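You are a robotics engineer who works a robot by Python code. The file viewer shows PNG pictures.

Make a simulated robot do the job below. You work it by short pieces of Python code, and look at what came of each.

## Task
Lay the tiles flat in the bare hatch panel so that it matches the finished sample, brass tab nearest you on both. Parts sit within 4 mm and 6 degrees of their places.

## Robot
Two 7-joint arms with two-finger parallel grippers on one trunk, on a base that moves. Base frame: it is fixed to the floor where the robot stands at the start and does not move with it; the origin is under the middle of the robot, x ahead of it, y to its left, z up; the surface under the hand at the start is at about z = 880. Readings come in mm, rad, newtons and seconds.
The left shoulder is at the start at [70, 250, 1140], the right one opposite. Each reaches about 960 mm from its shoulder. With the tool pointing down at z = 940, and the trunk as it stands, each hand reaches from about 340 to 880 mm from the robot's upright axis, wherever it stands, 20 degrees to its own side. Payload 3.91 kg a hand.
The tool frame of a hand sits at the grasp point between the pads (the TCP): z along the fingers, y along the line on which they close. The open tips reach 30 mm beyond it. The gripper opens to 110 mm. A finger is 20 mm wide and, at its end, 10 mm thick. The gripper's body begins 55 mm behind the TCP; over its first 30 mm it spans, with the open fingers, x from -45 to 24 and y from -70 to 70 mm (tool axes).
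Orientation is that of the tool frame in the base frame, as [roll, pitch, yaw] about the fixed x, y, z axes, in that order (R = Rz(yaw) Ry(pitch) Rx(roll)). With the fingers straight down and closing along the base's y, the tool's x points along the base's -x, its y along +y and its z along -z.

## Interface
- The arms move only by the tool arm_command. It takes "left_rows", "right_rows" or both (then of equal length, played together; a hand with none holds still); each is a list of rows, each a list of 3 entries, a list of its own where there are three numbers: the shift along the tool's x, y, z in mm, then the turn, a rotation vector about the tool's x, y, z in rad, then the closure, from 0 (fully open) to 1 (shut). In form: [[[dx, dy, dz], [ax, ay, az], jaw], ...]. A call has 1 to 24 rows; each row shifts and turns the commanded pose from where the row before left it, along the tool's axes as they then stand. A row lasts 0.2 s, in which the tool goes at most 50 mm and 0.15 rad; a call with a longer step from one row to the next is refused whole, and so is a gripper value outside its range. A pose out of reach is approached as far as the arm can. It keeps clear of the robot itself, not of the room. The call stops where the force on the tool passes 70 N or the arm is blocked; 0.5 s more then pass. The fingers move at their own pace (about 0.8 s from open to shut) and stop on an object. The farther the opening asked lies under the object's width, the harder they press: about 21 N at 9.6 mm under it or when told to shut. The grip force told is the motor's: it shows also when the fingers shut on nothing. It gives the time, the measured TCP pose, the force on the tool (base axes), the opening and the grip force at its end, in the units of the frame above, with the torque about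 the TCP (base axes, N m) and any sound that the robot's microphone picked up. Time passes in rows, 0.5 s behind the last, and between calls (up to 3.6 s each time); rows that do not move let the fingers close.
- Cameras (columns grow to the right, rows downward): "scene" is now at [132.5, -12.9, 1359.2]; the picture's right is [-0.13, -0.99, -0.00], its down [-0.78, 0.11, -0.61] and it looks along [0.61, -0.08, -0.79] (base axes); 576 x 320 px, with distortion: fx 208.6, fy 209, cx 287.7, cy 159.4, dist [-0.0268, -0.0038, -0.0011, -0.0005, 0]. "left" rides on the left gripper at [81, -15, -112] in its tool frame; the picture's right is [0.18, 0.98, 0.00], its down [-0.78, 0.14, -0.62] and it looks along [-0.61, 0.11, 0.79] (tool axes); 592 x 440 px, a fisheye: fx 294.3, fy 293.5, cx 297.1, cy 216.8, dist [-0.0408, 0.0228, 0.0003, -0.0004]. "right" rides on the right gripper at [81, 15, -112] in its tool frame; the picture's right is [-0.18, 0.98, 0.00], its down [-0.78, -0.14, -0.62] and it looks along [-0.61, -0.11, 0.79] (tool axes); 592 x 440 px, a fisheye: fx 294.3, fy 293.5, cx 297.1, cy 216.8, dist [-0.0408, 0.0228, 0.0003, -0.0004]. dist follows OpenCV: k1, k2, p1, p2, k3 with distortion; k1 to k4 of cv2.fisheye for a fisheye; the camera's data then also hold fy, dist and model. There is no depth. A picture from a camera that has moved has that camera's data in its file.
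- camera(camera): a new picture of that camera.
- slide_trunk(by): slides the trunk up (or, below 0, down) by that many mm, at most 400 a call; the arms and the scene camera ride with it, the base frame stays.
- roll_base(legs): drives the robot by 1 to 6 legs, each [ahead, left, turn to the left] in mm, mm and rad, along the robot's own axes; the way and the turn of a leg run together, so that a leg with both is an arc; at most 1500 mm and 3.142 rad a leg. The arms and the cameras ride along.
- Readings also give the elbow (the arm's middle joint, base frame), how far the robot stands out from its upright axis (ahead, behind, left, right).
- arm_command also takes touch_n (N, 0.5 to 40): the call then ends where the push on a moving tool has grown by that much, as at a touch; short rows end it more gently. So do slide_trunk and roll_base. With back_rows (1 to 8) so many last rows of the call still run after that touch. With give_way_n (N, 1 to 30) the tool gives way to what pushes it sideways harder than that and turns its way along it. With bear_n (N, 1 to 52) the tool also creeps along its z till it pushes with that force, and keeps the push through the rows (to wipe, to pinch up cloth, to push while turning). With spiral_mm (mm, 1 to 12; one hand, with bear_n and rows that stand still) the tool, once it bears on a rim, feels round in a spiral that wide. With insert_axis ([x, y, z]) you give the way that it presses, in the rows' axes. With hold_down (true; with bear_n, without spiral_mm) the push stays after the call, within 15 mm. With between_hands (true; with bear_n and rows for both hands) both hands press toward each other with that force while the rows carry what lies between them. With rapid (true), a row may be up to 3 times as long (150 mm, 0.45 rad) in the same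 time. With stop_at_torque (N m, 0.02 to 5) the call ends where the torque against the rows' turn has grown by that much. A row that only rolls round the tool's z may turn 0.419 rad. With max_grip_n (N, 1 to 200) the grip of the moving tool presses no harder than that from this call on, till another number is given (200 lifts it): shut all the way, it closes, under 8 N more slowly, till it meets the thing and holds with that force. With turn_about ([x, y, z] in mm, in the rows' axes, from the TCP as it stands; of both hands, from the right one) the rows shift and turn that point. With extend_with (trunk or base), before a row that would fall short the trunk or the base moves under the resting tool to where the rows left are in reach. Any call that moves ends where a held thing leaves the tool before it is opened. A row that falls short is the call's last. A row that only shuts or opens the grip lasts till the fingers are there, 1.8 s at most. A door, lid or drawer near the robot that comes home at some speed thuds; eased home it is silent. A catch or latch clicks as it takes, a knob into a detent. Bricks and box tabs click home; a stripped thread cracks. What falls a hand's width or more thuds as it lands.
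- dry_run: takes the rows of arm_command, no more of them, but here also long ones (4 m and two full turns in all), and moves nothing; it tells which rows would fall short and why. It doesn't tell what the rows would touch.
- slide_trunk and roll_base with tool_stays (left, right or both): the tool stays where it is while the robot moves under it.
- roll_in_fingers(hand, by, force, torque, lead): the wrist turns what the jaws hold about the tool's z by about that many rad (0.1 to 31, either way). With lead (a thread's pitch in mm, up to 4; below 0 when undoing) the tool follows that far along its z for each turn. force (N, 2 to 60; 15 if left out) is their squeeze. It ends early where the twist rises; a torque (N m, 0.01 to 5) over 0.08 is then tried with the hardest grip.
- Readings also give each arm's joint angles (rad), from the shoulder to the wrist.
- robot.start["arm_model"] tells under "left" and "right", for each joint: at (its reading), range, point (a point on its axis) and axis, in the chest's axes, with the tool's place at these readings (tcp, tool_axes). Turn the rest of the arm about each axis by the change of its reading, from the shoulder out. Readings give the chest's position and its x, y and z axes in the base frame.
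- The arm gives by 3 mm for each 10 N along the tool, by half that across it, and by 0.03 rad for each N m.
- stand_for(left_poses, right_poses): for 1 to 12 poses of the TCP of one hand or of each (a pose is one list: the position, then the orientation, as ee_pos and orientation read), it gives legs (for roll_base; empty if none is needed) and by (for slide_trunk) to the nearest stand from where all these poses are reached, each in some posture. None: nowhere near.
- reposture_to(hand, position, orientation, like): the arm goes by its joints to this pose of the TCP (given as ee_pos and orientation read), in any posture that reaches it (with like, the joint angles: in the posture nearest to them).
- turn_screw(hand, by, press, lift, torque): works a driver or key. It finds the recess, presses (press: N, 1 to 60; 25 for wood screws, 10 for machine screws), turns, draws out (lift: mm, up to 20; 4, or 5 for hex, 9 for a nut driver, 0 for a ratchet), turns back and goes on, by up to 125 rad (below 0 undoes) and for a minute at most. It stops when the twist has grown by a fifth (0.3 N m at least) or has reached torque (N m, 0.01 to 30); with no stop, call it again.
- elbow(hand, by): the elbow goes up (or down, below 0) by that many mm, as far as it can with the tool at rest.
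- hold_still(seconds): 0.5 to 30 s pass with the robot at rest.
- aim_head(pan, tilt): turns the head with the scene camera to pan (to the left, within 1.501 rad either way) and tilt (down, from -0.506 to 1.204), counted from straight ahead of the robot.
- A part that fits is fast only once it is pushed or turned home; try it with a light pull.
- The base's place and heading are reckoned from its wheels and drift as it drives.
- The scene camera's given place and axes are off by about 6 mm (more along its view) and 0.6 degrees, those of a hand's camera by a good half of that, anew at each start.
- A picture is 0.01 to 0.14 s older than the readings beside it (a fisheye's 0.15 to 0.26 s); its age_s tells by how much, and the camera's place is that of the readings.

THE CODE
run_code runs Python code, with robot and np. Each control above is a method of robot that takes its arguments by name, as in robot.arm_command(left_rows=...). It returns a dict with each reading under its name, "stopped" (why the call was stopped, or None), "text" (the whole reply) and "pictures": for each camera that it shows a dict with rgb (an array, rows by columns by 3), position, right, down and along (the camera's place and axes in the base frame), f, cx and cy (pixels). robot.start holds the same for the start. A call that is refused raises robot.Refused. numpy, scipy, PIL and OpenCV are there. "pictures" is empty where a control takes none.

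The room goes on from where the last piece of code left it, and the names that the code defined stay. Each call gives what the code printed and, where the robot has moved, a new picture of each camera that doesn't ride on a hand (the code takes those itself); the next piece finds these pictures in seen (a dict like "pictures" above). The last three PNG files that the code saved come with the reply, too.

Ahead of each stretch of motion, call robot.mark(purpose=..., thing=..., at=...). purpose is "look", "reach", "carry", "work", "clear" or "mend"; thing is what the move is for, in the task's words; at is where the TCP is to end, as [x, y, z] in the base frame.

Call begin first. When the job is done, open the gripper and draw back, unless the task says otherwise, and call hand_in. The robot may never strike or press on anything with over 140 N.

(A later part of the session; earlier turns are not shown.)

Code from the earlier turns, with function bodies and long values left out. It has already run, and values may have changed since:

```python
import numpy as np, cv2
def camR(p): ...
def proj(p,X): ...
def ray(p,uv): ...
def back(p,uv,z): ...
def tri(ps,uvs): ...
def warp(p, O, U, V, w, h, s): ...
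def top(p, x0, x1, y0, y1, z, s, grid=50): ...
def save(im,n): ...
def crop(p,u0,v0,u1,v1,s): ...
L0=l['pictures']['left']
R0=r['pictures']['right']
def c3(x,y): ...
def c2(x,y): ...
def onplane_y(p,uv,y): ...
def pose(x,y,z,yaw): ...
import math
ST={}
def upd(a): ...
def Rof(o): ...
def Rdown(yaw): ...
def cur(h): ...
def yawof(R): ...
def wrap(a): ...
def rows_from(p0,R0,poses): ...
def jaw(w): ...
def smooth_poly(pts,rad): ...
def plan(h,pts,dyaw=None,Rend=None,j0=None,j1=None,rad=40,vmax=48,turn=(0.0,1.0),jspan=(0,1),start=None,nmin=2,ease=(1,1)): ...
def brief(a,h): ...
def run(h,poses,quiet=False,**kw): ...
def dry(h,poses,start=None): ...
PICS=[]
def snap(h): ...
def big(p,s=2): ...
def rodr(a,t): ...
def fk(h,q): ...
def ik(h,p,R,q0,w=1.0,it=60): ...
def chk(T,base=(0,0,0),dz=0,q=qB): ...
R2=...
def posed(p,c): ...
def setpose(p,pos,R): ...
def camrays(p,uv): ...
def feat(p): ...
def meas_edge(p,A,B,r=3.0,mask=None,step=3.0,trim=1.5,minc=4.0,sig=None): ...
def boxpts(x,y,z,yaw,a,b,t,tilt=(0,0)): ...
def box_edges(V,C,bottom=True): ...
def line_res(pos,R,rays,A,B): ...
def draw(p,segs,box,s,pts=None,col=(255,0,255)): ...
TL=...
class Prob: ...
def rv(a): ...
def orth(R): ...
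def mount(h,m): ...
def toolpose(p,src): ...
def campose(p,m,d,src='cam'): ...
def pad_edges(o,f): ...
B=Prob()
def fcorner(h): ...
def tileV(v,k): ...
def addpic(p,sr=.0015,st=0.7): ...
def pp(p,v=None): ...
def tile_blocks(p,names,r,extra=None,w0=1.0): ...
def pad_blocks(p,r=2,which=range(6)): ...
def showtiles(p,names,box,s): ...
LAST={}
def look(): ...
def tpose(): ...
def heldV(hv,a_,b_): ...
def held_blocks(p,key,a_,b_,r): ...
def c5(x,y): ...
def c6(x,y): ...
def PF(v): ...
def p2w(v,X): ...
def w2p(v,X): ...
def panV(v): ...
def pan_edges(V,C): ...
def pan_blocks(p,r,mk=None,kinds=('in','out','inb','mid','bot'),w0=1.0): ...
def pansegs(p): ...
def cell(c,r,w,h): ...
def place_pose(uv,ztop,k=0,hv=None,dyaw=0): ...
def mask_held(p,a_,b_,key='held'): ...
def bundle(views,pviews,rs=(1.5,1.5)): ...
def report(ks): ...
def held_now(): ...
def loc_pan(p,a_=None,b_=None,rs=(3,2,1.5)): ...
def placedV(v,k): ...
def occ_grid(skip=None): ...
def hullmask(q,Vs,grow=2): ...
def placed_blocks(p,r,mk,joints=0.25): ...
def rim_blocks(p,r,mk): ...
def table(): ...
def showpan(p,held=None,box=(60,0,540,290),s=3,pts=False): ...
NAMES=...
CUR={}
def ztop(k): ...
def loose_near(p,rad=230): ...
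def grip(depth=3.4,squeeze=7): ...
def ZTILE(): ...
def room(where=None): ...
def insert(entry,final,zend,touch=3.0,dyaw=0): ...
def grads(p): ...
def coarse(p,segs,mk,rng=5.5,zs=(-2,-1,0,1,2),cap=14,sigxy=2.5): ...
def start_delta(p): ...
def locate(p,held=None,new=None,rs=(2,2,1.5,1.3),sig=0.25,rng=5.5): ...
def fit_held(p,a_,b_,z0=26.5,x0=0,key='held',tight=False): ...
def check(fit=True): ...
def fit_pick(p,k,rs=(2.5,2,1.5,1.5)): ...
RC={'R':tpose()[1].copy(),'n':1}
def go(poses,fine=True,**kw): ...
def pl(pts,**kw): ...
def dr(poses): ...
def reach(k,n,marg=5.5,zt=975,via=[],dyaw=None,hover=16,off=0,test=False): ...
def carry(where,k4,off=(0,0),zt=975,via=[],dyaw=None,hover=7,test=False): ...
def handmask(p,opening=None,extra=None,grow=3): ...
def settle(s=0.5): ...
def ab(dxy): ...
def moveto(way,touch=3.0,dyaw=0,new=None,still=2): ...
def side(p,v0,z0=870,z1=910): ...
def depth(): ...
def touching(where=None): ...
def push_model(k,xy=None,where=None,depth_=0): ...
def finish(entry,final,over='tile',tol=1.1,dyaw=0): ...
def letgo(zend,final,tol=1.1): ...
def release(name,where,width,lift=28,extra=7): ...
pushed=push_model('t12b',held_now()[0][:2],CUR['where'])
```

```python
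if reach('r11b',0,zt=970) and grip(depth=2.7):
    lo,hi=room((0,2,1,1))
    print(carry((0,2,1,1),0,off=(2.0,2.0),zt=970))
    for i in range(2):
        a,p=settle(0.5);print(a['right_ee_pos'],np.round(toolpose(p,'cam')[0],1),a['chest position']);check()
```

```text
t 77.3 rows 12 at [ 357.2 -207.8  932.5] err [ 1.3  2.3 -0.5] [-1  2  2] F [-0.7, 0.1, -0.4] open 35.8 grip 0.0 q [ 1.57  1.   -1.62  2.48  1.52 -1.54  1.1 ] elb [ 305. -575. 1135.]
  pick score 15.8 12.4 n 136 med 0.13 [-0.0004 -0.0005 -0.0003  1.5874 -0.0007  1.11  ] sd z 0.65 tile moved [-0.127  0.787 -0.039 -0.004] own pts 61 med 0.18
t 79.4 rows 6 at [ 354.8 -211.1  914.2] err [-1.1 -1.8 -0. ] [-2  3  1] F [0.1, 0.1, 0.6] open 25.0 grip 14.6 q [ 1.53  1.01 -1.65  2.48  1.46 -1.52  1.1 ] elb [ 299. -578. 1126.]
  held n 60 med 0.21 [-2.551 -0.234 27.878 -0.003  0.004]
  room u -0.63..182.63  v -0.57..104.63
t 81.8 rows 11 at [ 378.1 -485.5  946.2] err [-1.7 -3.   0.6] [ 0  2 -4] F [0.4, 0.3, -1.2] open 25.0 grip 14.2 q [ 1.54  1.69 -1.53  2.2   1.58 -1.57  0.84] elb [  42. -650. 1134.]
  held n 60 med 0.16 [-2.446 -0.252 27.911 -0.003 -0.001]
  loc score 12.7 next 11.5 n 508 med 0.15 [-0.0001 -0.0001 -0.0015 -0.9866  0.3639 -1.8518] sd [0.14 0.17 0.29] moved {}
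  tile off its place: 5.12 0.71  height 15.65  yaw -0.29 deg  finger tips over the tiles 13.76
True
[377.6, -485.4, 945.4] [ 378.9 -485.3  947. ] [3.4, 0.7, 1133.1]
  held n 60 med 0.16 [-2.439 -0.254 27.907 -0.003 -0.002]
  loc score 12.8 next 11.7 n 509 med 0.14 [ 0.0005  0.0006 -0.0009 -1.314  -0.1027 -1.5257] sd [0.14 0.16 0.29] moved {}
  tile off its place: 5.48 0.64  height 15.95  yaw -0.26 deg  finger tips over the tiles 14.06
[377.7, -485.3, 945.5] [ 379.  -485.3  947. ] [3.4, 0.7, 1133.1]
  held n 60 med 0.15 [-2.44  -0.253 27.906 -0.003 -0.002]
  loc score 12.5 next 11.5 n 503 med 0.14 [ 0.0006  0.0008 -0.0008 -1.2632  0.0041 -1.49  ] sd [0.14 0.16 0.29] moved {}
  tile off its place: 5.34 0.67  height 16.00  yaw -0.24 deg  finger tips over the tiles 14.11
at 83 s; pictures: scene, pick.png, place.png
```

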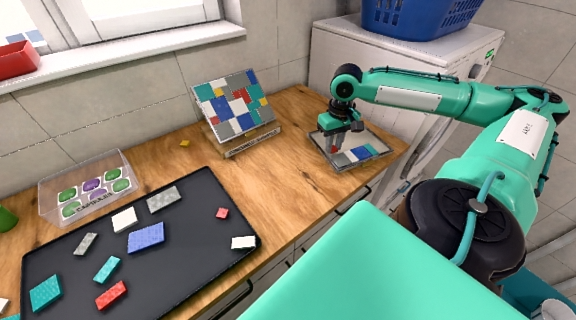

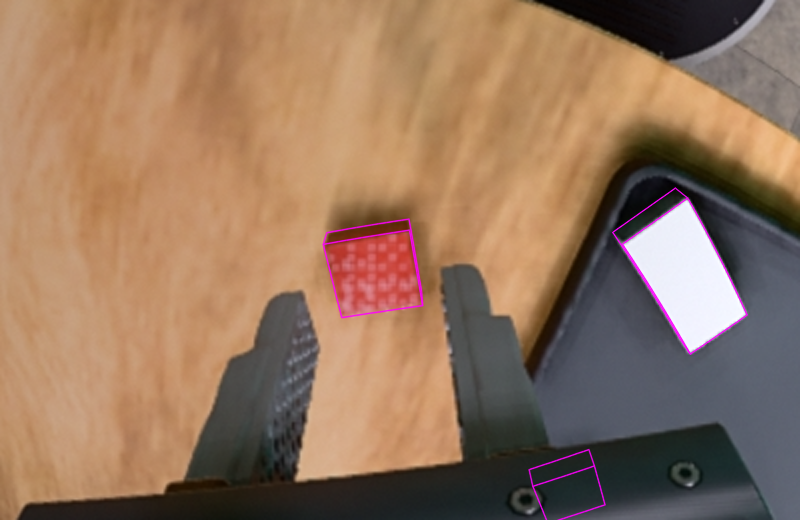

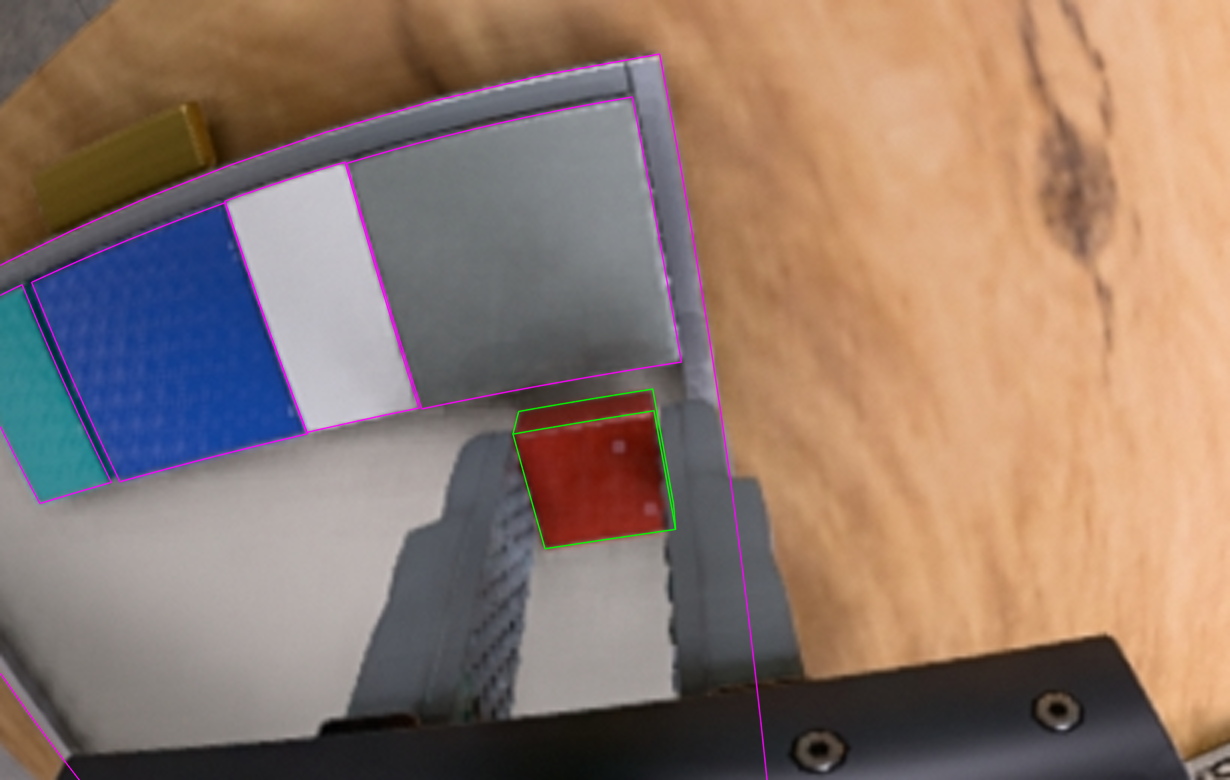

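```python
def finish(entry,final,over='tile',tol=1.2,dyaw=0,touch=6,clear=0.6):
    zend={'tile':depth()+clear,'rim':max(0.9,depth()-B.v['ztile'][0]+clear),'free':0.9}[over]
    entry=np.array(entry,float);final=np.array(final,float);z0=held_now()[0][2]-ZTILE()
    zs=max(zend+0.1,3.6)
    way=[(entry,min(z0,12.0)),(entry,8.5),(entry,max(5.3,zs)),((entry+final)/2,zs),(final,max(zend,zs-1.6))]
    if zend<zs-1.6: way.append((final,zend))
    moveto(way,dyaw=dyaw,still=2,touch=touch)
    return letgo(zend,final,tol)
finish((1.8,1.5),(0.1,-0.4),'tile')
```

```text
t 84.4 rows 7 at [ 379.  -479.7  933.6] err [0.8 0.2 0. ] [0 3 1] F [0.3, -0.6, -0.3] open 25.0 grip 14.3 q [ 1.52  1.67 -1.55  2.21  1.56 -1.54  0.85] elb [  48. -652. 1134.]
  held n 48 med 0.16 [-2.433 -0.247 27.927 -0.003 -0.   ]
  loc score 12.7 next 11.6 n 508 med 0.14 [-0.0008  0.     -0.0003 -0.019   0.1334 -0.4214] sd [0.12 0.16 0.31] moved {}
  tile off its place: -0.69 0.19  height 3.74  yaw 0.25 deg  finger tips over the tiles 1.88
  asked (elbow, shoulder, z) [ 3.06 -3.25] -11.91 got [ 2.64 -4.41] -12.24
t 86.0 rows 6 at [ 379.7 -478.7  961.7] err [0.6 0.7 0.4] [1 3 2] F [-0.1, 0.6, -0.1] open 32.3 grip 0.1 q [ 1.54  1.67 -1.49  2.2   1.61 -1.62  0.85] elb [  49. -650. 1137.]
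  loc score 12.8 next 12.0 n 525 med 0.12 [-0.0004 -0.0008 -0.0006 -1.7527  0.3355 -3.026 ] sd [0.16 0.18 0.34] moved {'r11b': [0.43, -0.89, -0.0]}
  w12a -1.2 -0.2 -0.2; G22a -0.5 0.1 -0.1; B22 -2.2 0.1 -0.0; t12b -0.4 -0.3 0.2; r11b -0.3 -0.7 0.1
at 86 s; pictures: scene, place.png, laid.png
```

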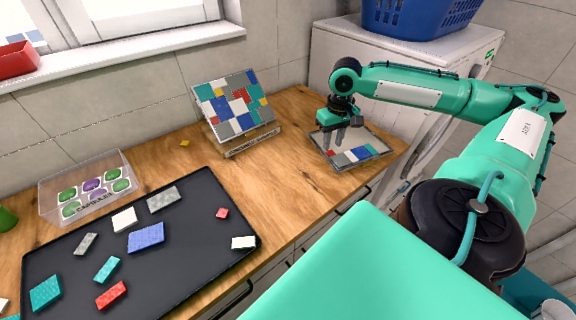

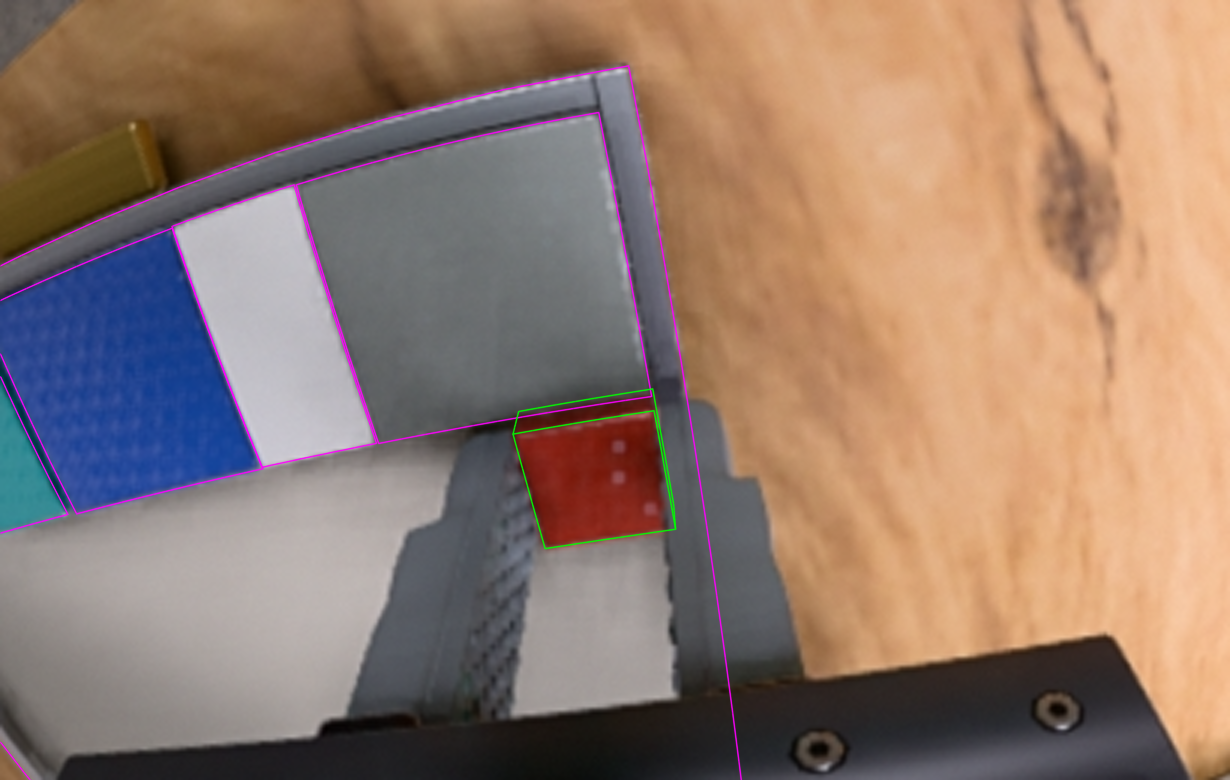

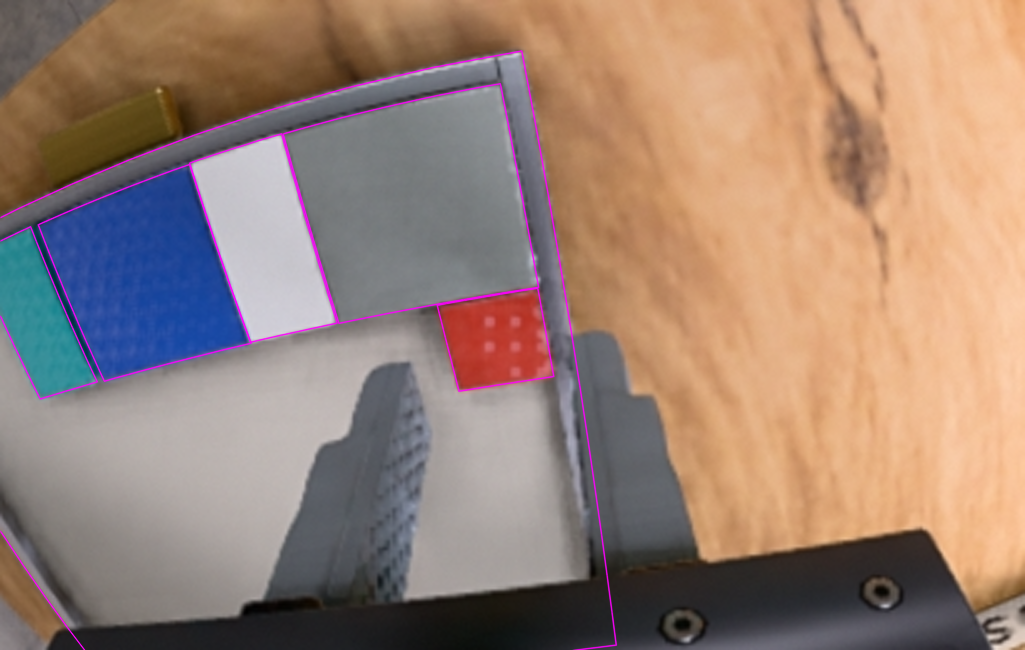

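```python
RP=[p for p in PICS if p['cam']=='right'];byid={p['id']:p for p in PICS}
cands=[p for p in RP if 'pts' in p and p['tcp'][1]>-300]
print([(p['id'],np.round(p['tcp'])) for p in cands])
def fingers(x,y,yaw,opening,off=0,m=0):
    R=Rdown(yaw);c=np.array([x,y,0])-R@[off,0,0]
    return [np.array([c+R@[a,s*b,0] for a,b in((10+m,opening/2),(-10-m,opening/2),(-10-m,opening/2+10+m),(10+m,opening/2+10+m))]) for s in(1,-1)]
def topf(p,x0,x1,y0,y1,z,s,polys=[],grid=20):
    im=top(pp(p),x0,x1,y0,y1,z,s,grid)
    for P_ in polys: cv2.polylines(im,[np.round(np.c_[(y1-P_[:,1])*s,(x1-P_[:,0])*s]).astype(np.int32)],True,(255,0,255),1,cv2.LINE_AA)
    return im
x,y,dz,yw=B.v['w12t'];print(B.v['w12t'],ztop('w12t'))
F=fingers(x,y,yw,33,off=11)
pa,pb=cands[-1],cands[-2]
save(np.vstack([np.hstack([topf(p,285,385,-170,-70,z,5,F) for p in(pa,pb,R0)]) for z in(891,896)]),'a.png')
```

```text
[(24, array([ 521., -206.,  930.])), (30, array([ 672., -114.,  933.])), (40, array([454., -50., 938.])), (48, array([ 358., -208.,  932.]))]
[ 331.840862   -113.42759973    3.37431897    0.93848226] 890.6583356325602
at 86 s; pictures: a.png
```

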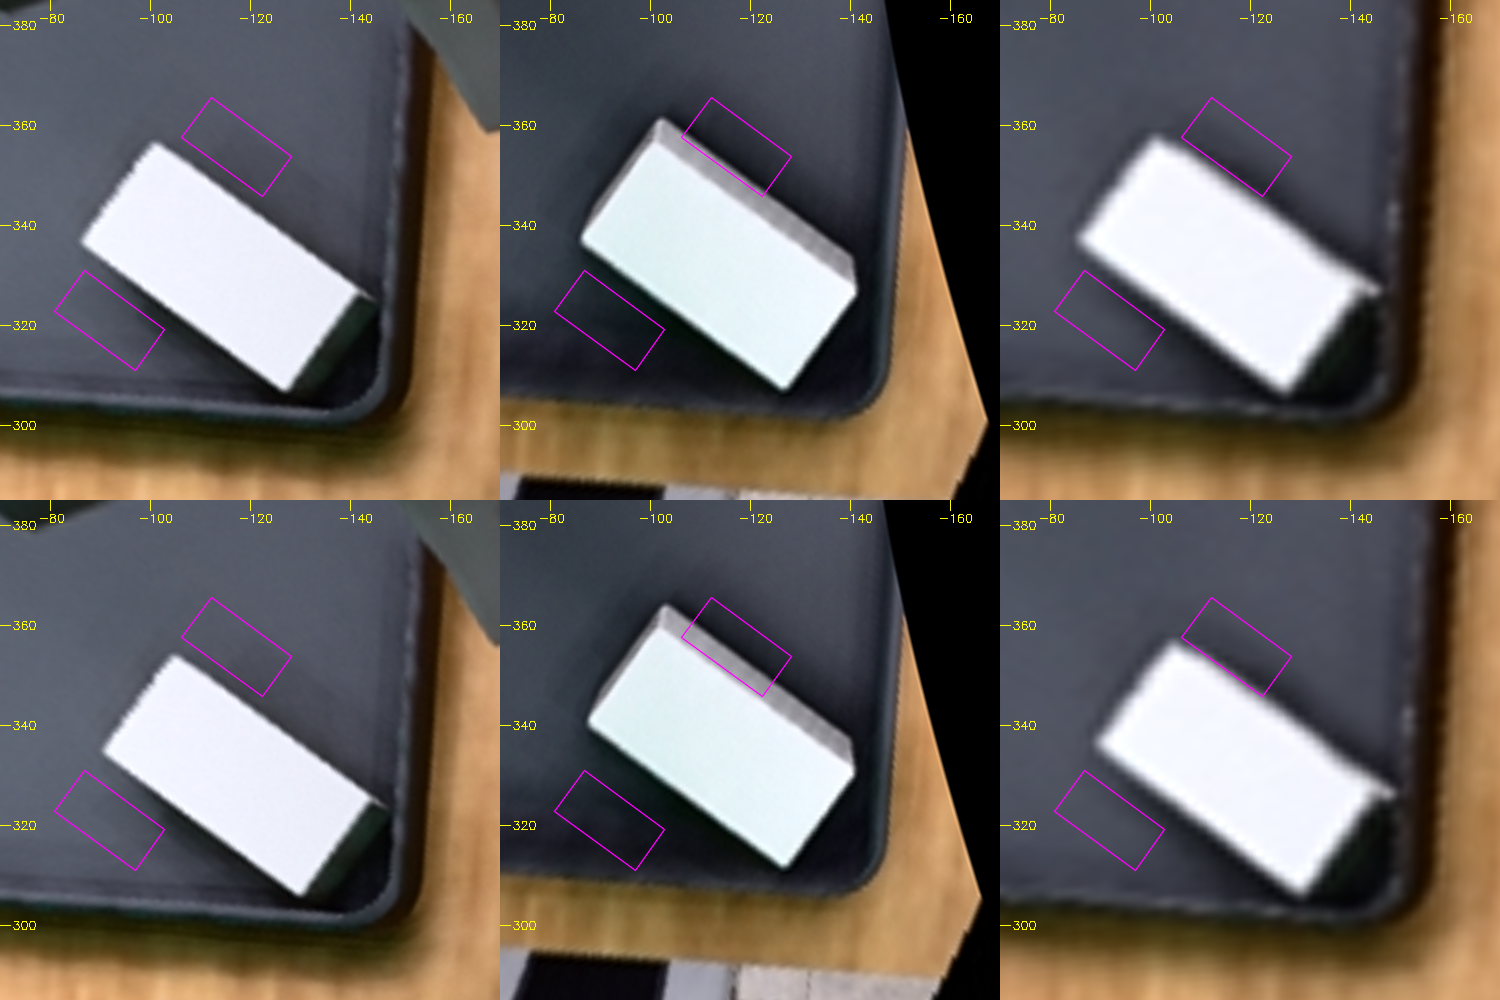

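```python
for f in('lib11.py',):
    s=open(f).read();i=s.index('def reach(');j=s.index('def carry(')
    exec(s[i:j].replace("vmax=48);ps+=[ps[-1]]","vmax=48);ps+=[ps[-1]]*2"))
s=open('lib10.py').read();i=s.index('def locate(');j=s.index('def fit_held(')
exec(s[i:j].replace("np.array([sig,sig,sig/25])","np.array([sig,sig,sig/25])*(1 if np.hypot(*(p2w(B.v,[*old[k][:2],0])-p['tcp'])[:2])<65 else 0.3)"))
s=open('lib12.py').read();i=s.index('def release(')
exec(s[i:].replace("(T+[0,0,lift],R,J),(T+[0,0,lift],R,J)]","(T+[0,0,lift],R,J),(T+[0,0,lift],R,J),(T+[0,0,lift],R,J)]"))
B.v['p_t12b'][0]=39-0.8
ok=reach('w12t',0,marg=4.5,off=11,zt=970);print(ok)
x,y,dz,yw=B.v['w12t'];save(topf(LAST['p'],285,385,-170,-70,891,5,fingers(x,y,yw,34,off=11)),'a.png')
```

```text
t 88.9 rows 13 at [ 339.1 -103.8  936.1] err [ 0.7  0.8 -0.4] [ 0 -4 -5] F [0.0, -0.6, 0.8] open 33.4 grip 0.0 q [ 1.49  0.63 -1.55  2.44  1.51 -1.61  0.88] elb [ 405. -466. 1117.]
  pick score 24.1 23.4 n 107 med 0.10 [ 0.0004 -0.0002  0.0004 -0.4786 -0.8541 -0.6755] sd z 0.7 tile moved [ 0.031 -0.423  0.218  0.001] own pts 89 med 0.1
False
at 89 s; pictures: scene, pick.png, a.png
```

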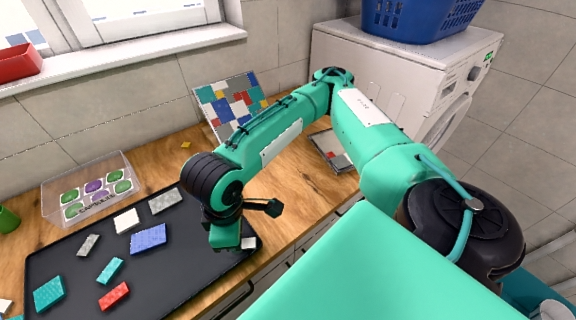

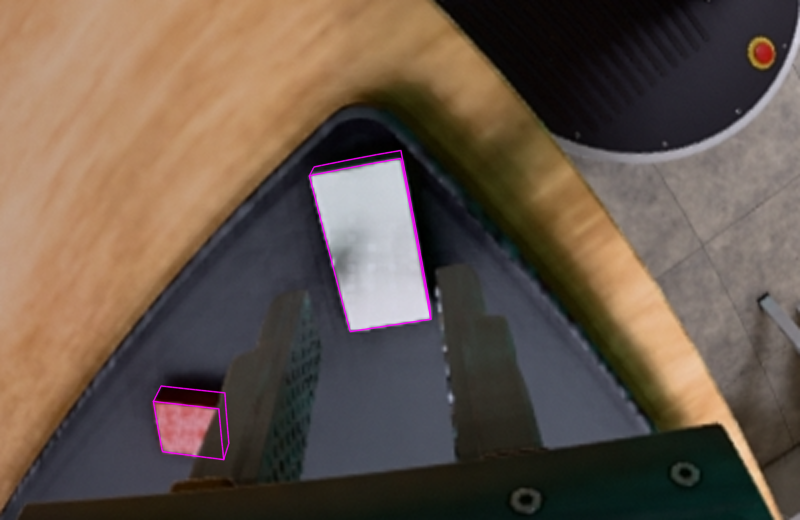

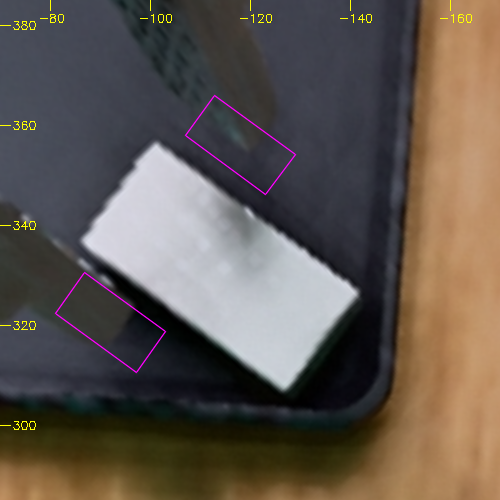

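```python
if grip(depth=3.0):
    lo,hi=room((0,3,1,2))
    print(carry((0,3,1,2),0,off=(2.0,1.5),zt=970))
```

```text
t 90.7 rows 6 at [ 338.3 -104.7  919.5] err [-0.   0.2  1.9] [-2  1 -2] F [0.0, -0.3, -0.3] open 24.6 grip 12.5 q [ 1.48  0.63 -1.59  2.44  1.47 -1.58  0.87] elb [ 402. -469. 1107.]
  held n 98 med 0.13 [10.772 -0.045 27.524 -0.001  0.001]
  room u -0.63..182.63  v -1.66..52.63
t 94.2 rows 14 at [ 426.9 -497.8  944.6] err [-2.   1.1 -0.7] [ 0 -4  1] F [-0.5, 0.2, 0.5] open 24.6 grip 12.7 q [ 1.42  1.58 -1.44  2.06  1.56 -1.55  0.8 ] elb [  85. -650. 1143.]
  held n 99 med 0.16 [10.832  0.11  27.894 -0.002 -0.004]
  loc score 12.8 next 10.9 n 545 med 0.13 [-0.0013 -0.0013  0.0002 -0.7763 -0.1674 -0.4335] sd [0.13 0.15 0.28] moved {}
  tile off its place: 2.19 -1.37  height 15.13  yaw 0.02 deg  finger tips over the tiles 13.27
True
at 94 s; pictures: scene, place.png
```

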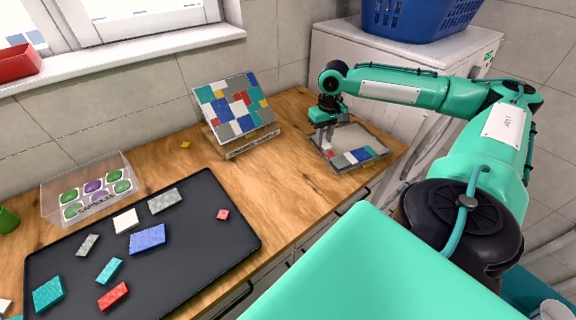

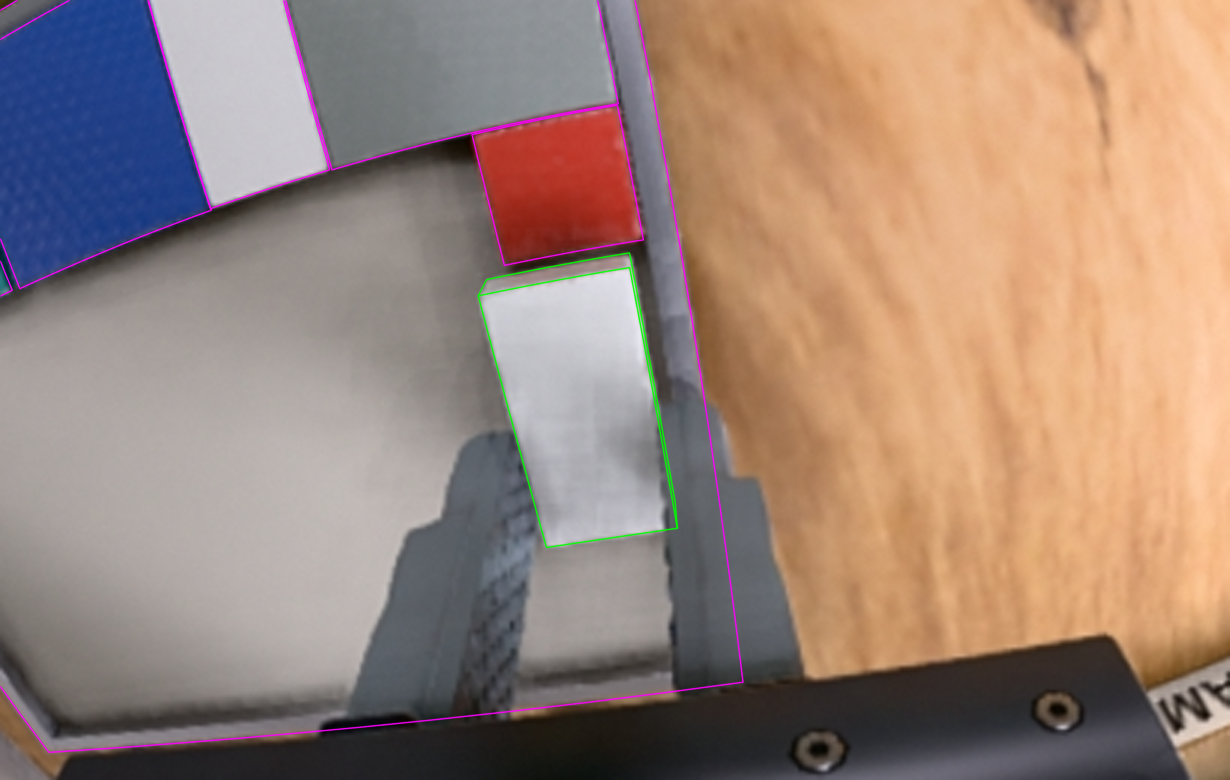

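```python
if finish((2.3,0.8),(0.3,-1.2),'rim',tol=1.4):
    x,y,dz,yw=B.v['B23']
    save(topf(R2,400,620,-90,190,891,3,fingers(x,y,yw+math.pi/2,62)+fingers(x,y,yw,88)),'a.png')
```

```text
t 96.0 rows 8 at [ 429.1 -497.   933.3] err [ 2.2 -0.4  2.8] [ 0 -3  2] F [-0.5, 0.4, 0.2] open 24.6 grip 12.3 q [ 1.4   1.57 -1.45  2.05  1.55 -1.52  0.8 ] elb [  86. -650. 1139.]
  held n 99 med 0.13 [10.785  0.102 27.871 -0.001 -0.002]
  loc score 12.8 next 10.9 n 457 med 0.12 [-0.0012 -0.0008 -0.0003  0.1532  0.0231 -0.8271] sd [0.12 0.15 0.32] moved {}
  tile off its place: 0.12 1.42  height 3.08  yaw 0.02 deg  finger tips over the tiles 1.19
  asked (elbow, shoulder, z) [ 0.32 -1.77] -14.11 got [-2.39 -4.03] -12.08
NOT RELEASED
at 96 s; pictures: scene, place.png
```

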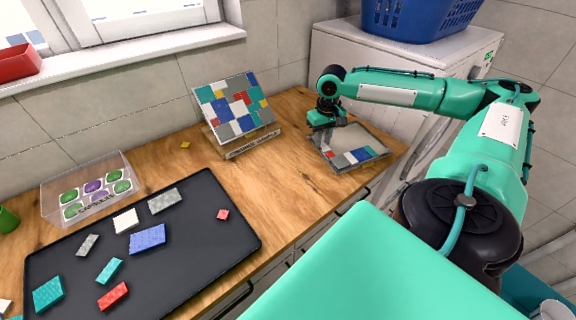

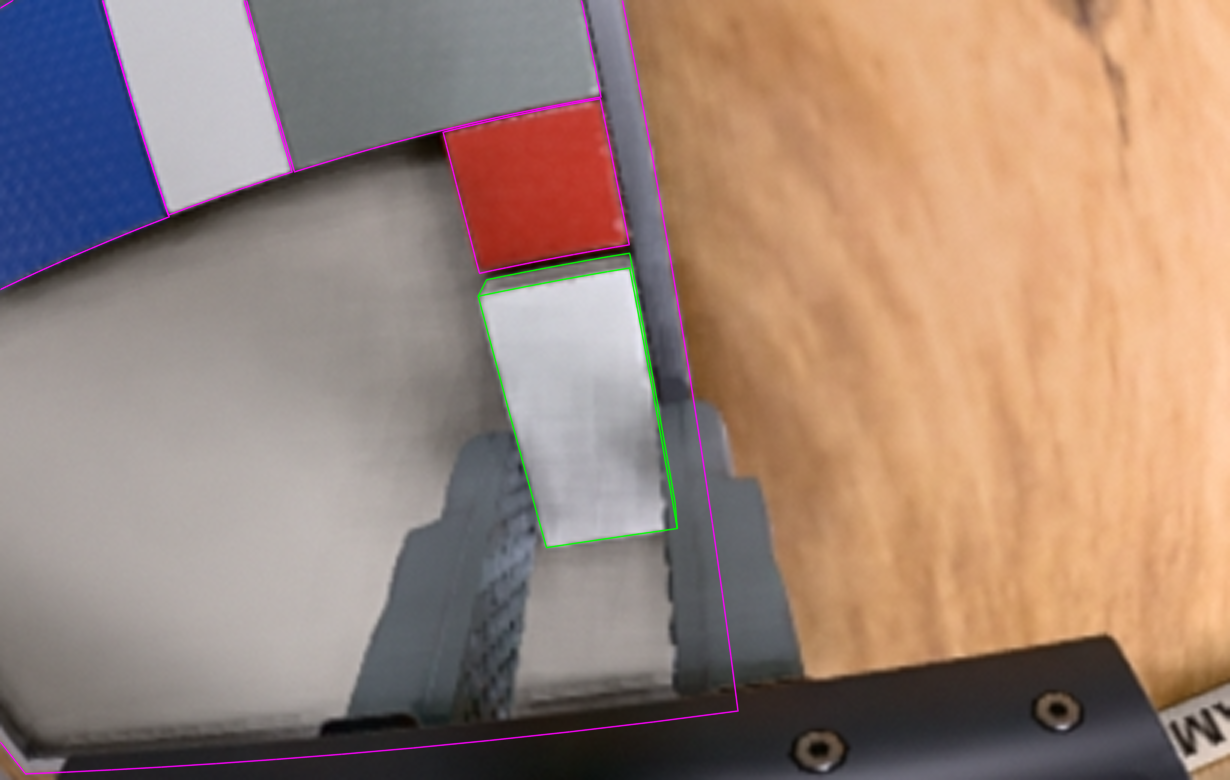

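```python
print(ST['right_ee_pos'],ST['right_joint angles'],ST['chest position'],ST['trunk travel left (down, up)'])
a,p=settle(0.5);print(a['right_ee_pos'],a['right_joint angles'],a['chest position'],a['right_ft_force']);check()
```

```text
[429.1, -496.8, 933.2] [1.403, 1.573, -1.45, 2.051, 1.546, -1.524, 0.798] [3.2, 0.3, 1139.4] [-575.0, 365.0]
[429.1, -496.7, 933.2] [1.403, 1.573, -1.45, 2.051, 1.546, -1.524, 0.798] [3.3, 0.3, 1139.4] [0.2, 0.7, -1.4]
  held n 99 med 0.12 [10.789  0.1   27.872 -0.001 -0.002]
  loc score 12.8 next 10.9 n 458 med 0.11 [-0.0013 -0.0008 -0.0002  0.0519  0.0981 -0.7646] sd [0.12 0.15 0.32] moved {}
  tile off its place: 0.05 1.40  height 3.14  yaw 0.03 deg  finger tips over the tiles 1.26
at 97 s; pictures: scene, place.png
```

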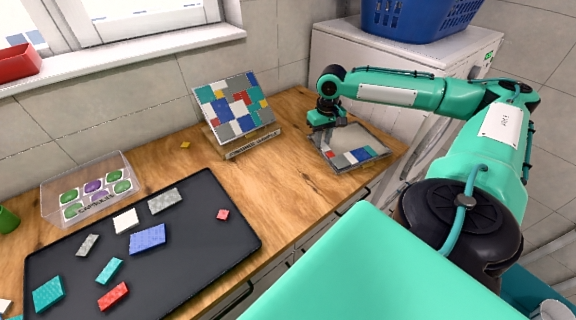

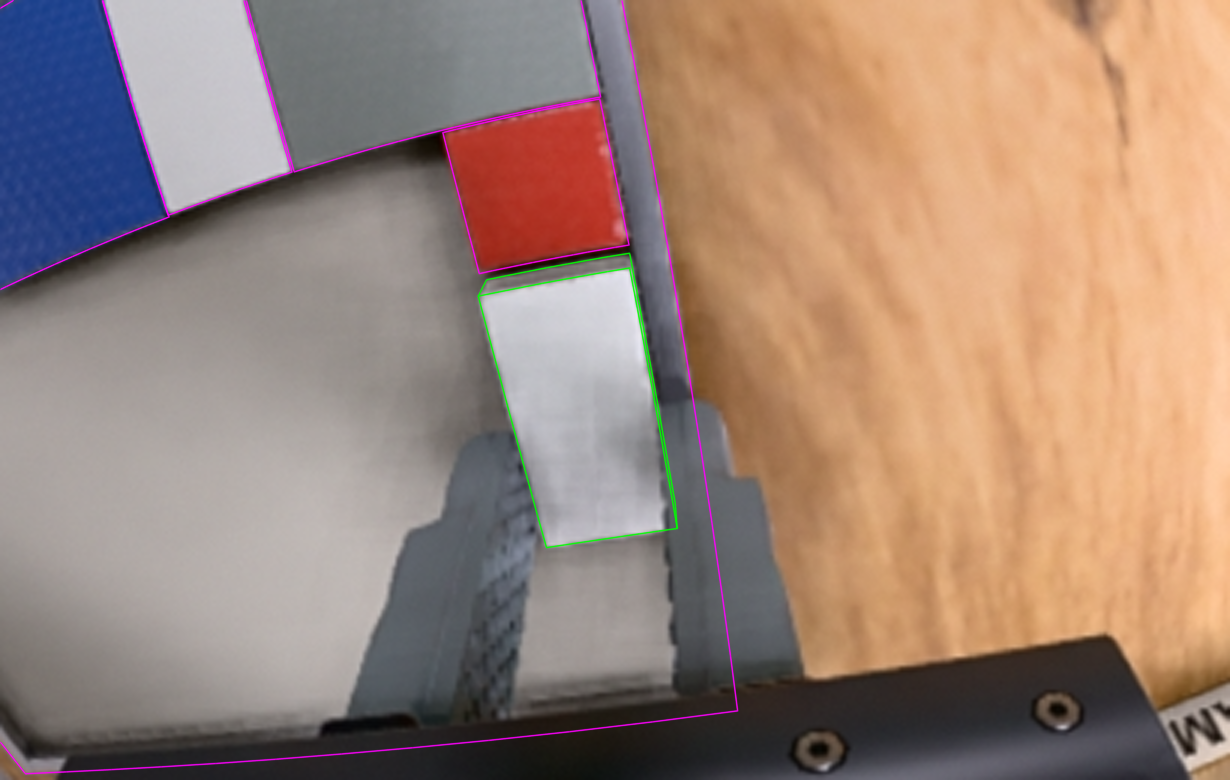

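```python
moveto([((0.0,0.2),2.6),((-0.1,-0.8),1.9),((-0.1,-1.1),1.6)],touch=6)
letgo(1.6,np.array([-0.1,-1.1]),tol=1.4)
x,y,dz,yw=B.v['B23']
save(topf(L0,400,630,-90,190,891,3,fingers(x,y,yw+math.pi/2,62)+fingers(x,y,yw,88)),'a.png')
```

```text
t 97.7 rows 5 at [ 427.7 -496.7  930.8] err [ 0.5 -0.4 -0.3] [ 0 -3  3] F [0.5, -0.1, 0.6] open 24.6 grip 12.7 q [ 1.4   1.58 -1.45  2.06  1.54 -1.52  0.8 ] elb [  90. -649. 1142.]
  held n 81 med 0.16 [10.747  0.093 27.891 -0.001 -0.001]
  loc score 12.9 next 10.9 n 476 med 0.12 [-0.0013 -0.     -0.0007 -0.4044  1.0092 -0.0507] sd [0.12 0.15 0.31] moved {}
  tile off its place: -0.07 -0.93  height 1.10  yaw 0.05 deg  finger tips over the tiles -0.76
  asked (elbow, shoulder, z) [2.73 1.91] -1.58 got [2.7  1.94] -2.02
t 99.7 rows 7 at [ 426.7 -496.1  958.3] err [-0.4  0.2 -0.3] [ 0 -2  3] F [-0.2, -1.1, -0.6] open 31.6 grip 0.0 q [ 1.43  1.58 -1.4   2.06  1.58 -1.59  0.8 ] elb [  88. -651. 1143.]
  loc score 12.7 next 10.3 n 635 med 0.12 [-0.0006 -0.001  -0.0013 -0.6571  0.5127  0.0463] sd [0.15 0.16 0.25] moved {}
  w12a -1.2 -0.2 -0.2; G22a -0.5 -0.0 -0.1; B22 -2.2 0.1 -0.1; t12b -0.7 -0.3 0.2; r11b -0.4 -0.6 0.2; w12t -0.2 -0.9 -0.2
at 100 s; pictures: scene, place.png, laid.png, a.png
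```

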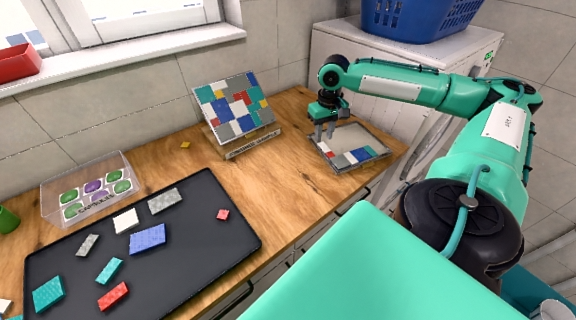

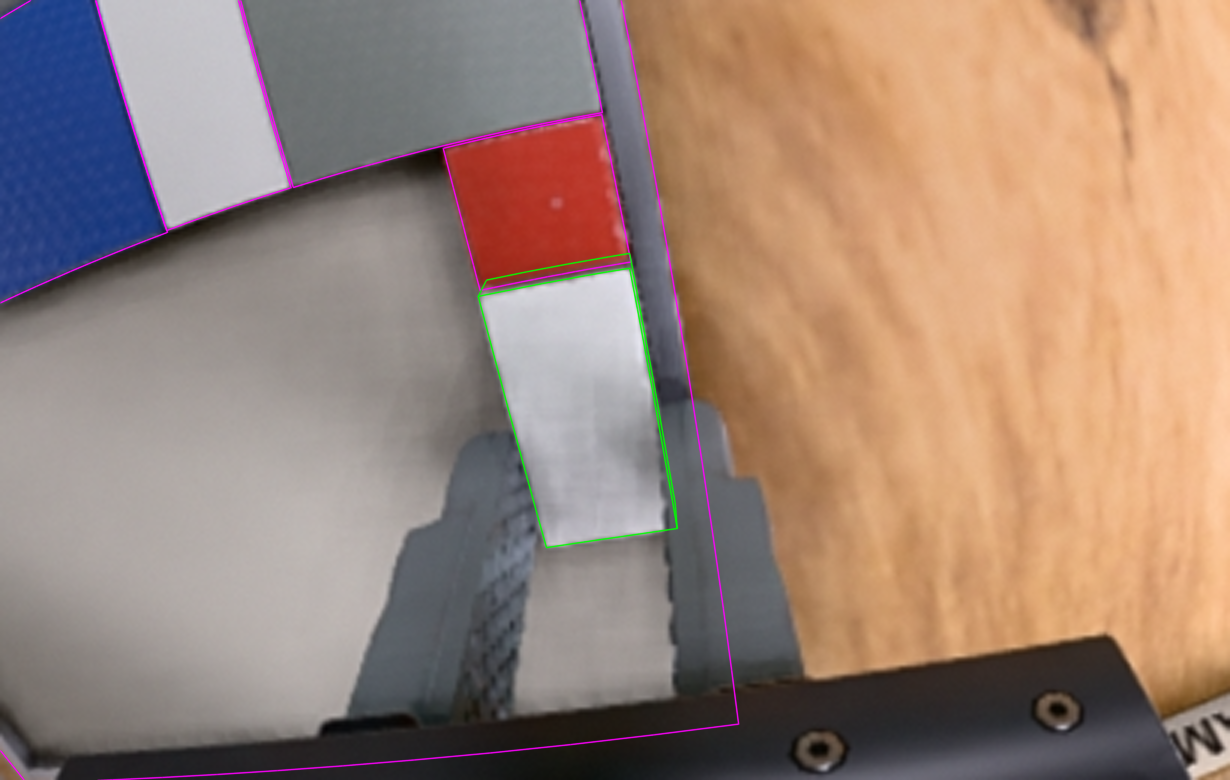

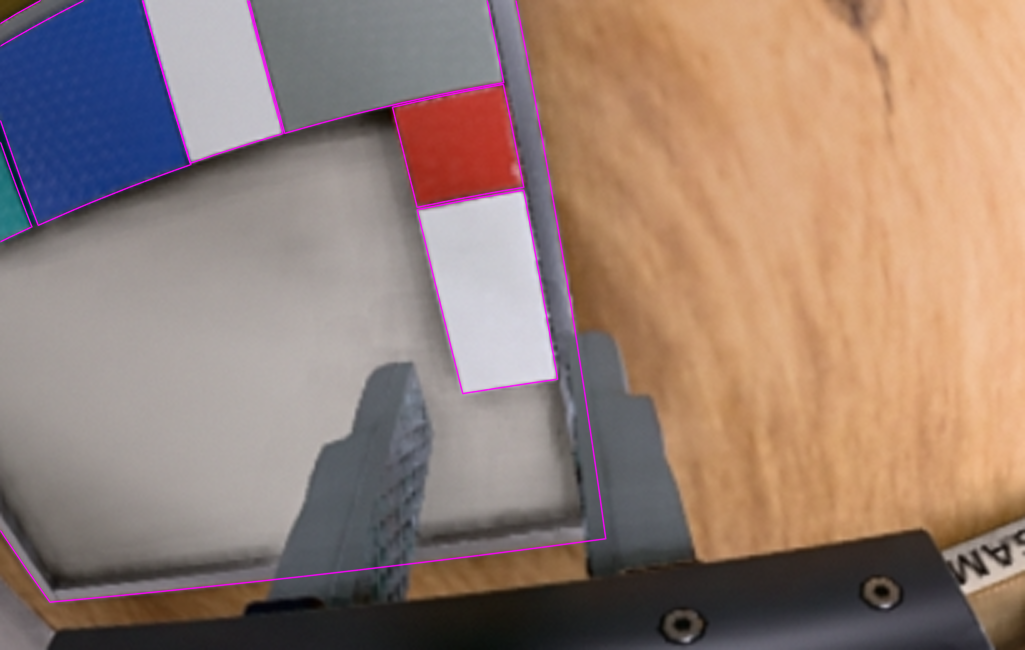

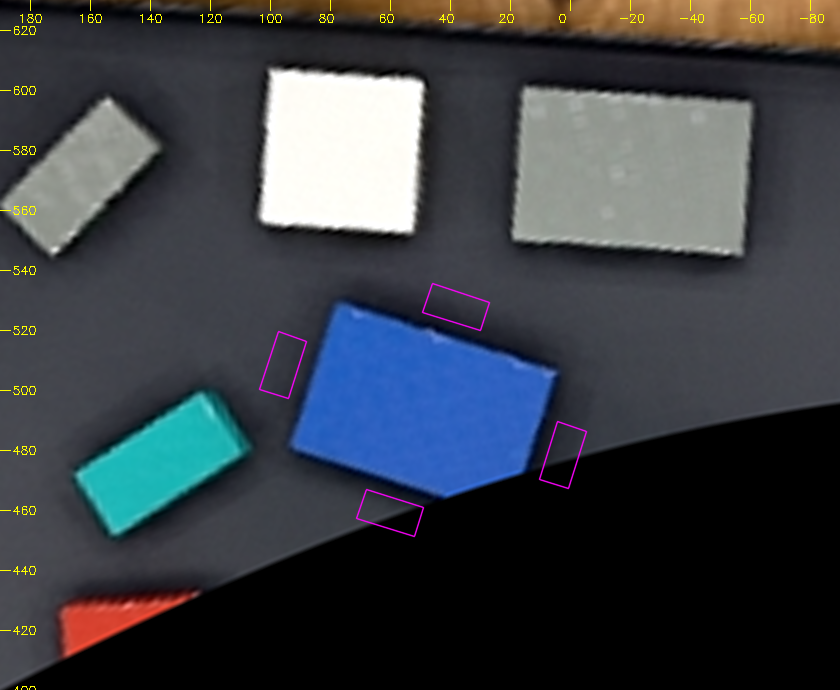

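```python
lib13=r'''
def soft(ps,E,o):
    q,Q,j=ps[-1];return ps+[(E+o*f,Q,j) for f in(0.45,0.12,0,0)]
def reach(k,n,marg=5.5,zt=975,via=[],dyaw=None,hover=14,off=0,test=False,app=None):
    """n quarter turns from the tile's own yaw"""
    x,y,dz,yw=B.v[k];a_,b_=TL[k][3:5]
    if n%2: a_,b_=b_,a_
    yaw=yw+n*math.pi/2;CUR.update(k=k,n=n,a=a_,b=b_,w=26*b_-1,open=26*b_-1+2*marg,off=off)
    T,R=tpose();R=RC['R'];R1=Rdown(yaw);E=np.array([x,y,ztop(k)+29.8+hover])-R1@[off,0,0]
    last=np.array(via[-1][:2] if via else T[:2]);dv=last-E[:2];dv=dv/np.linalg.norm(dv)
    o=np.r_[dv*5,10] if app is None else np.array(app,float);E1=E+o
    pts=[[T[0],T[1],max(zt,T[2]+1)]]+via+[[E1[0]+dv[0]*25,E1[1]+dv[1]*25,zt],E1]
    if dyaw is None: dyaw=wrap(yaw-yawof(R))
    else: dyaw=wrap(yaw-yawof(R)-dyaw)+dyaw
    L=np.linalg.norm(E[:2]-T[:2])
    ps=soft(pl(pts,Rend=R1,dyaw=dyaw,j0=jaw(ST['right_opening']),j1=jaw(CUR['open']),rad=25,turn=(0.0,1-15/(L+60)),jspan=(0.05,0.6),vmax=48),E,o)
    t=dr(ps)
    if test or t!='every row is in reach': print(len(ps),t);return False
    robot.mark(purpose="reach",thing=NAMES[k],at=[float(x) for x in E-[0,0,hover+3]])
    a=go(ps,fine=False);p=LAST['p'];ok=fit_pick(p,k)
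    save(draw(pp(p),[(V[i],V[j]) for V in [tileV(B.v,m) for m in loose_near(p)] for i,j,_ in box_edges(V,pp(p)['position'])],(100,20,500,280),2),'pick.png')
    return ok and not a['stopped']
def carry(where,k4,off=(0,0),zt=975,via=[],dyaw=None,hover=6,test=False,app=(-1,5,10)):
    CUR.update(where=where,k4=k4);c,r,w,h=where
    assert (CUR['a'],CUR['b'])==((h,w) if k4%2==0 else (w,h))
    uv=cell(*where);E,R1=place_pose(uv+off,ZTILE()+9.2+hover,k4);T,R=tpose();J=CUR['J']
    o=PF(B.v)[1]@np.array(app,float);E1=E+o
    last=np.array(via[-1][:2] if via else T[:2]);dv=last-E[:2];dv=dv/np.linalg.norm(dv)
    pts=[[T[0],T[1],zt]]+via+[[E1[0]+dv[0]*20,E1[1]+dv[1]*20,zt],E1]
    L=np.linalg.norm(E[:2]-T[:2])+80
    if dyaw is not None: dyaw=wrap(yawof(R1)-yawof(RC['R'])-dyaw)+dyaw
    ps=soft(pl(pts,Rend=R1,dyaw=dyaw,j0=J,j1=J,rad=22,turn=(18/L,1-15/L),vmax=48),E,o)
    t=dr(ps)
    if test or t!='every row is in reach': print(len(ps),t);return False
    robot.mark(purpose="carry",thing=NAMES[CUR['k']],at=[float(x) for x in place_pose(uv,ZTILE(),k4)[0]])
    a=go(ps,fine=False);return check() and not a['stopped']
def finish(entry,final,over='tile',tol=1.2,dyaw=0,touch=6,clear=0.6):
    zend={'tile':depth()+clear,'rim':max(0.9,depth()-B.v['ztile'][0]+clear),'free':0.9}[over]
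    entry=np.array(entry,float);final=np.array(final,float);z0=held_now()[0][2]-ZTILE()
    zs=max(zend+0.3,3.6)
    way=[(entry,min(z0,12.0)),(entry,8.5),(entry,max(5.5,zs)),((entry+final)/2,zs),(final,max(zend,zs-1.6))]
    if zend<zs-1.6: way.append((final,zend))
    moveto(way,dyaw=dyaw,still=2,touch=touch)
    X,yw=held_now();e=X[:2]-cell(*CUR['where'])-final;h=X[2]-ZTILE()
    if h<6.9 and np.abs(e).max()<3.2 and (np.abs(e).max()>tol or h>zend+1.5) and np.abs(ST['right_ft_force']).max()<2.5 and (h<5.6 or CUR.get('inner')):
        print('  trimming');z=min(h,zend+0.1);moveto([(final+e/2,(z+h)/2),(final,z)],dyaw=dyaw,touch=touch)
    return letgo(zend,final,tol)
'''
open('lib13.py','w').write(lib13); exec(lib13)
s=open('/dev/null').read()
def fit_pick(p,k,rs=(2.5,2,1.5,1.5)):
    d=start_delta(p);ns=loose_near(p);old=B.v[k].copy();q=pp(p);mk=handmask(q,grow=6)
    segs=[]
    for m in ns:
        V=tileV(B.v,m);segs+=[(V[i],V[j],(3 if m==k else 1)*(1 if kind in('sil','top') else .3)) for i,j,kind in box_edges(V,q['position'])]
    dd,s1,s2=coarse(p,segs,mk,rng=6.5,cap=40,sigxy=3);B.v[d][3:]+=dd
    B.pr[k]=(old.copy(),np.array([2.5,2.5,0.25 if TL[k][5]!='x' else 1.0,.05]))
    for r_ in rs:
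        bl,pts=tile_blocks(p,ns,r_);o=B.solve(bl,it=3,fs=.4,free=[d,k])
    b1,p1=tile_blocks(p,[k],1.5);res=np.concatenate([b[1](B.v) for b in b1]) if b1 else np.array([9.])
    p['pts']=pts
    print('  pick score',s1,s2,'n %d med %.2f'%o,np.round(B.v[d],4),'sd z',np.round(B.sd[d][5],2),'tile moved',np.round(B.v[k]-old,3),'own pts',len(res),'med',np.round(np.median(np.abs(res)),2))
    return len(res)>22 and np.median(np.abs(res))<0.3 and np.abs(B.v[k]-old)[:2].max()<3 and s1-s2>1.0
if reach('B23',1) and grip(depth=2.7):
    lo,hi=room((1,2,2,3))
    print(carry((1,2,2,3),0,off=(1.5,1.8)))
```

```text
t 104.2 rows 18 at [495.4  48.3 934.6] err [ 1.9 -0.8 -0.2] [ 0 -1 -4] F [-0.1, -0.5, 0.6] open 61.5 grip 0.2 q [ 1.52  0.23 -1.55  1.78  1.52 -1.59  0.29] elb [ 464. -324. 1124.]
  pick score 25.5 19.0 n 361 med 0.10 [-0.0011  0.0009  0.0017 -0.498  -0.5091 -0.0929] sd z 0.16 tile moved [-0.149 -0.024  0.081 -0.001] own pts 141 med 0.11
t 106.1 rows 6 at [493.4  50.  918.1] err [ 0.1  0.9 -0.1] [-1  3 -4] F [-0.9, -0.1, -0.8] open 51.0 grip 12.6 q [ 1.5   0.23 -1.57  1.78  1.5  -1.57  0.3 ] elb [ 463. -319. 1112.]
  held n 156 med 0.11 [-1.144 -0.177 26.457 -0.001 -0.001]
  room u -1.13..130.63  v -0.95..52.63
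t 110.6 rows 19 at [ 392.6 -528.1  943.9] err [-1.  -0.5  0.7] [4 0 2] F [-0.1, 0.2, -1.1] open 51.0 grip 12.3 q [ 1.42  1.7  -1.44  2.08  1.58 -1.54  0.7 ] elb [  41. -649. 1144.]
  held n 171 med 0.15 [-1.114  0.004 26.701 -0.     0.003]
  loc score 12.4 next 9.7 n 646 med 0.12 [-0.0002  0.0016 -0.0013 -1.3475 -1.1109  0.3682] sd [0.12 0.14 0.2 ] moved {}
  tile off its place: 2.73 0.97  height 16.63  yaw 0.04 deg  finger tips over the tiles 13.53
True
at 111 s; pictures: scene, pick.png, place.png
```

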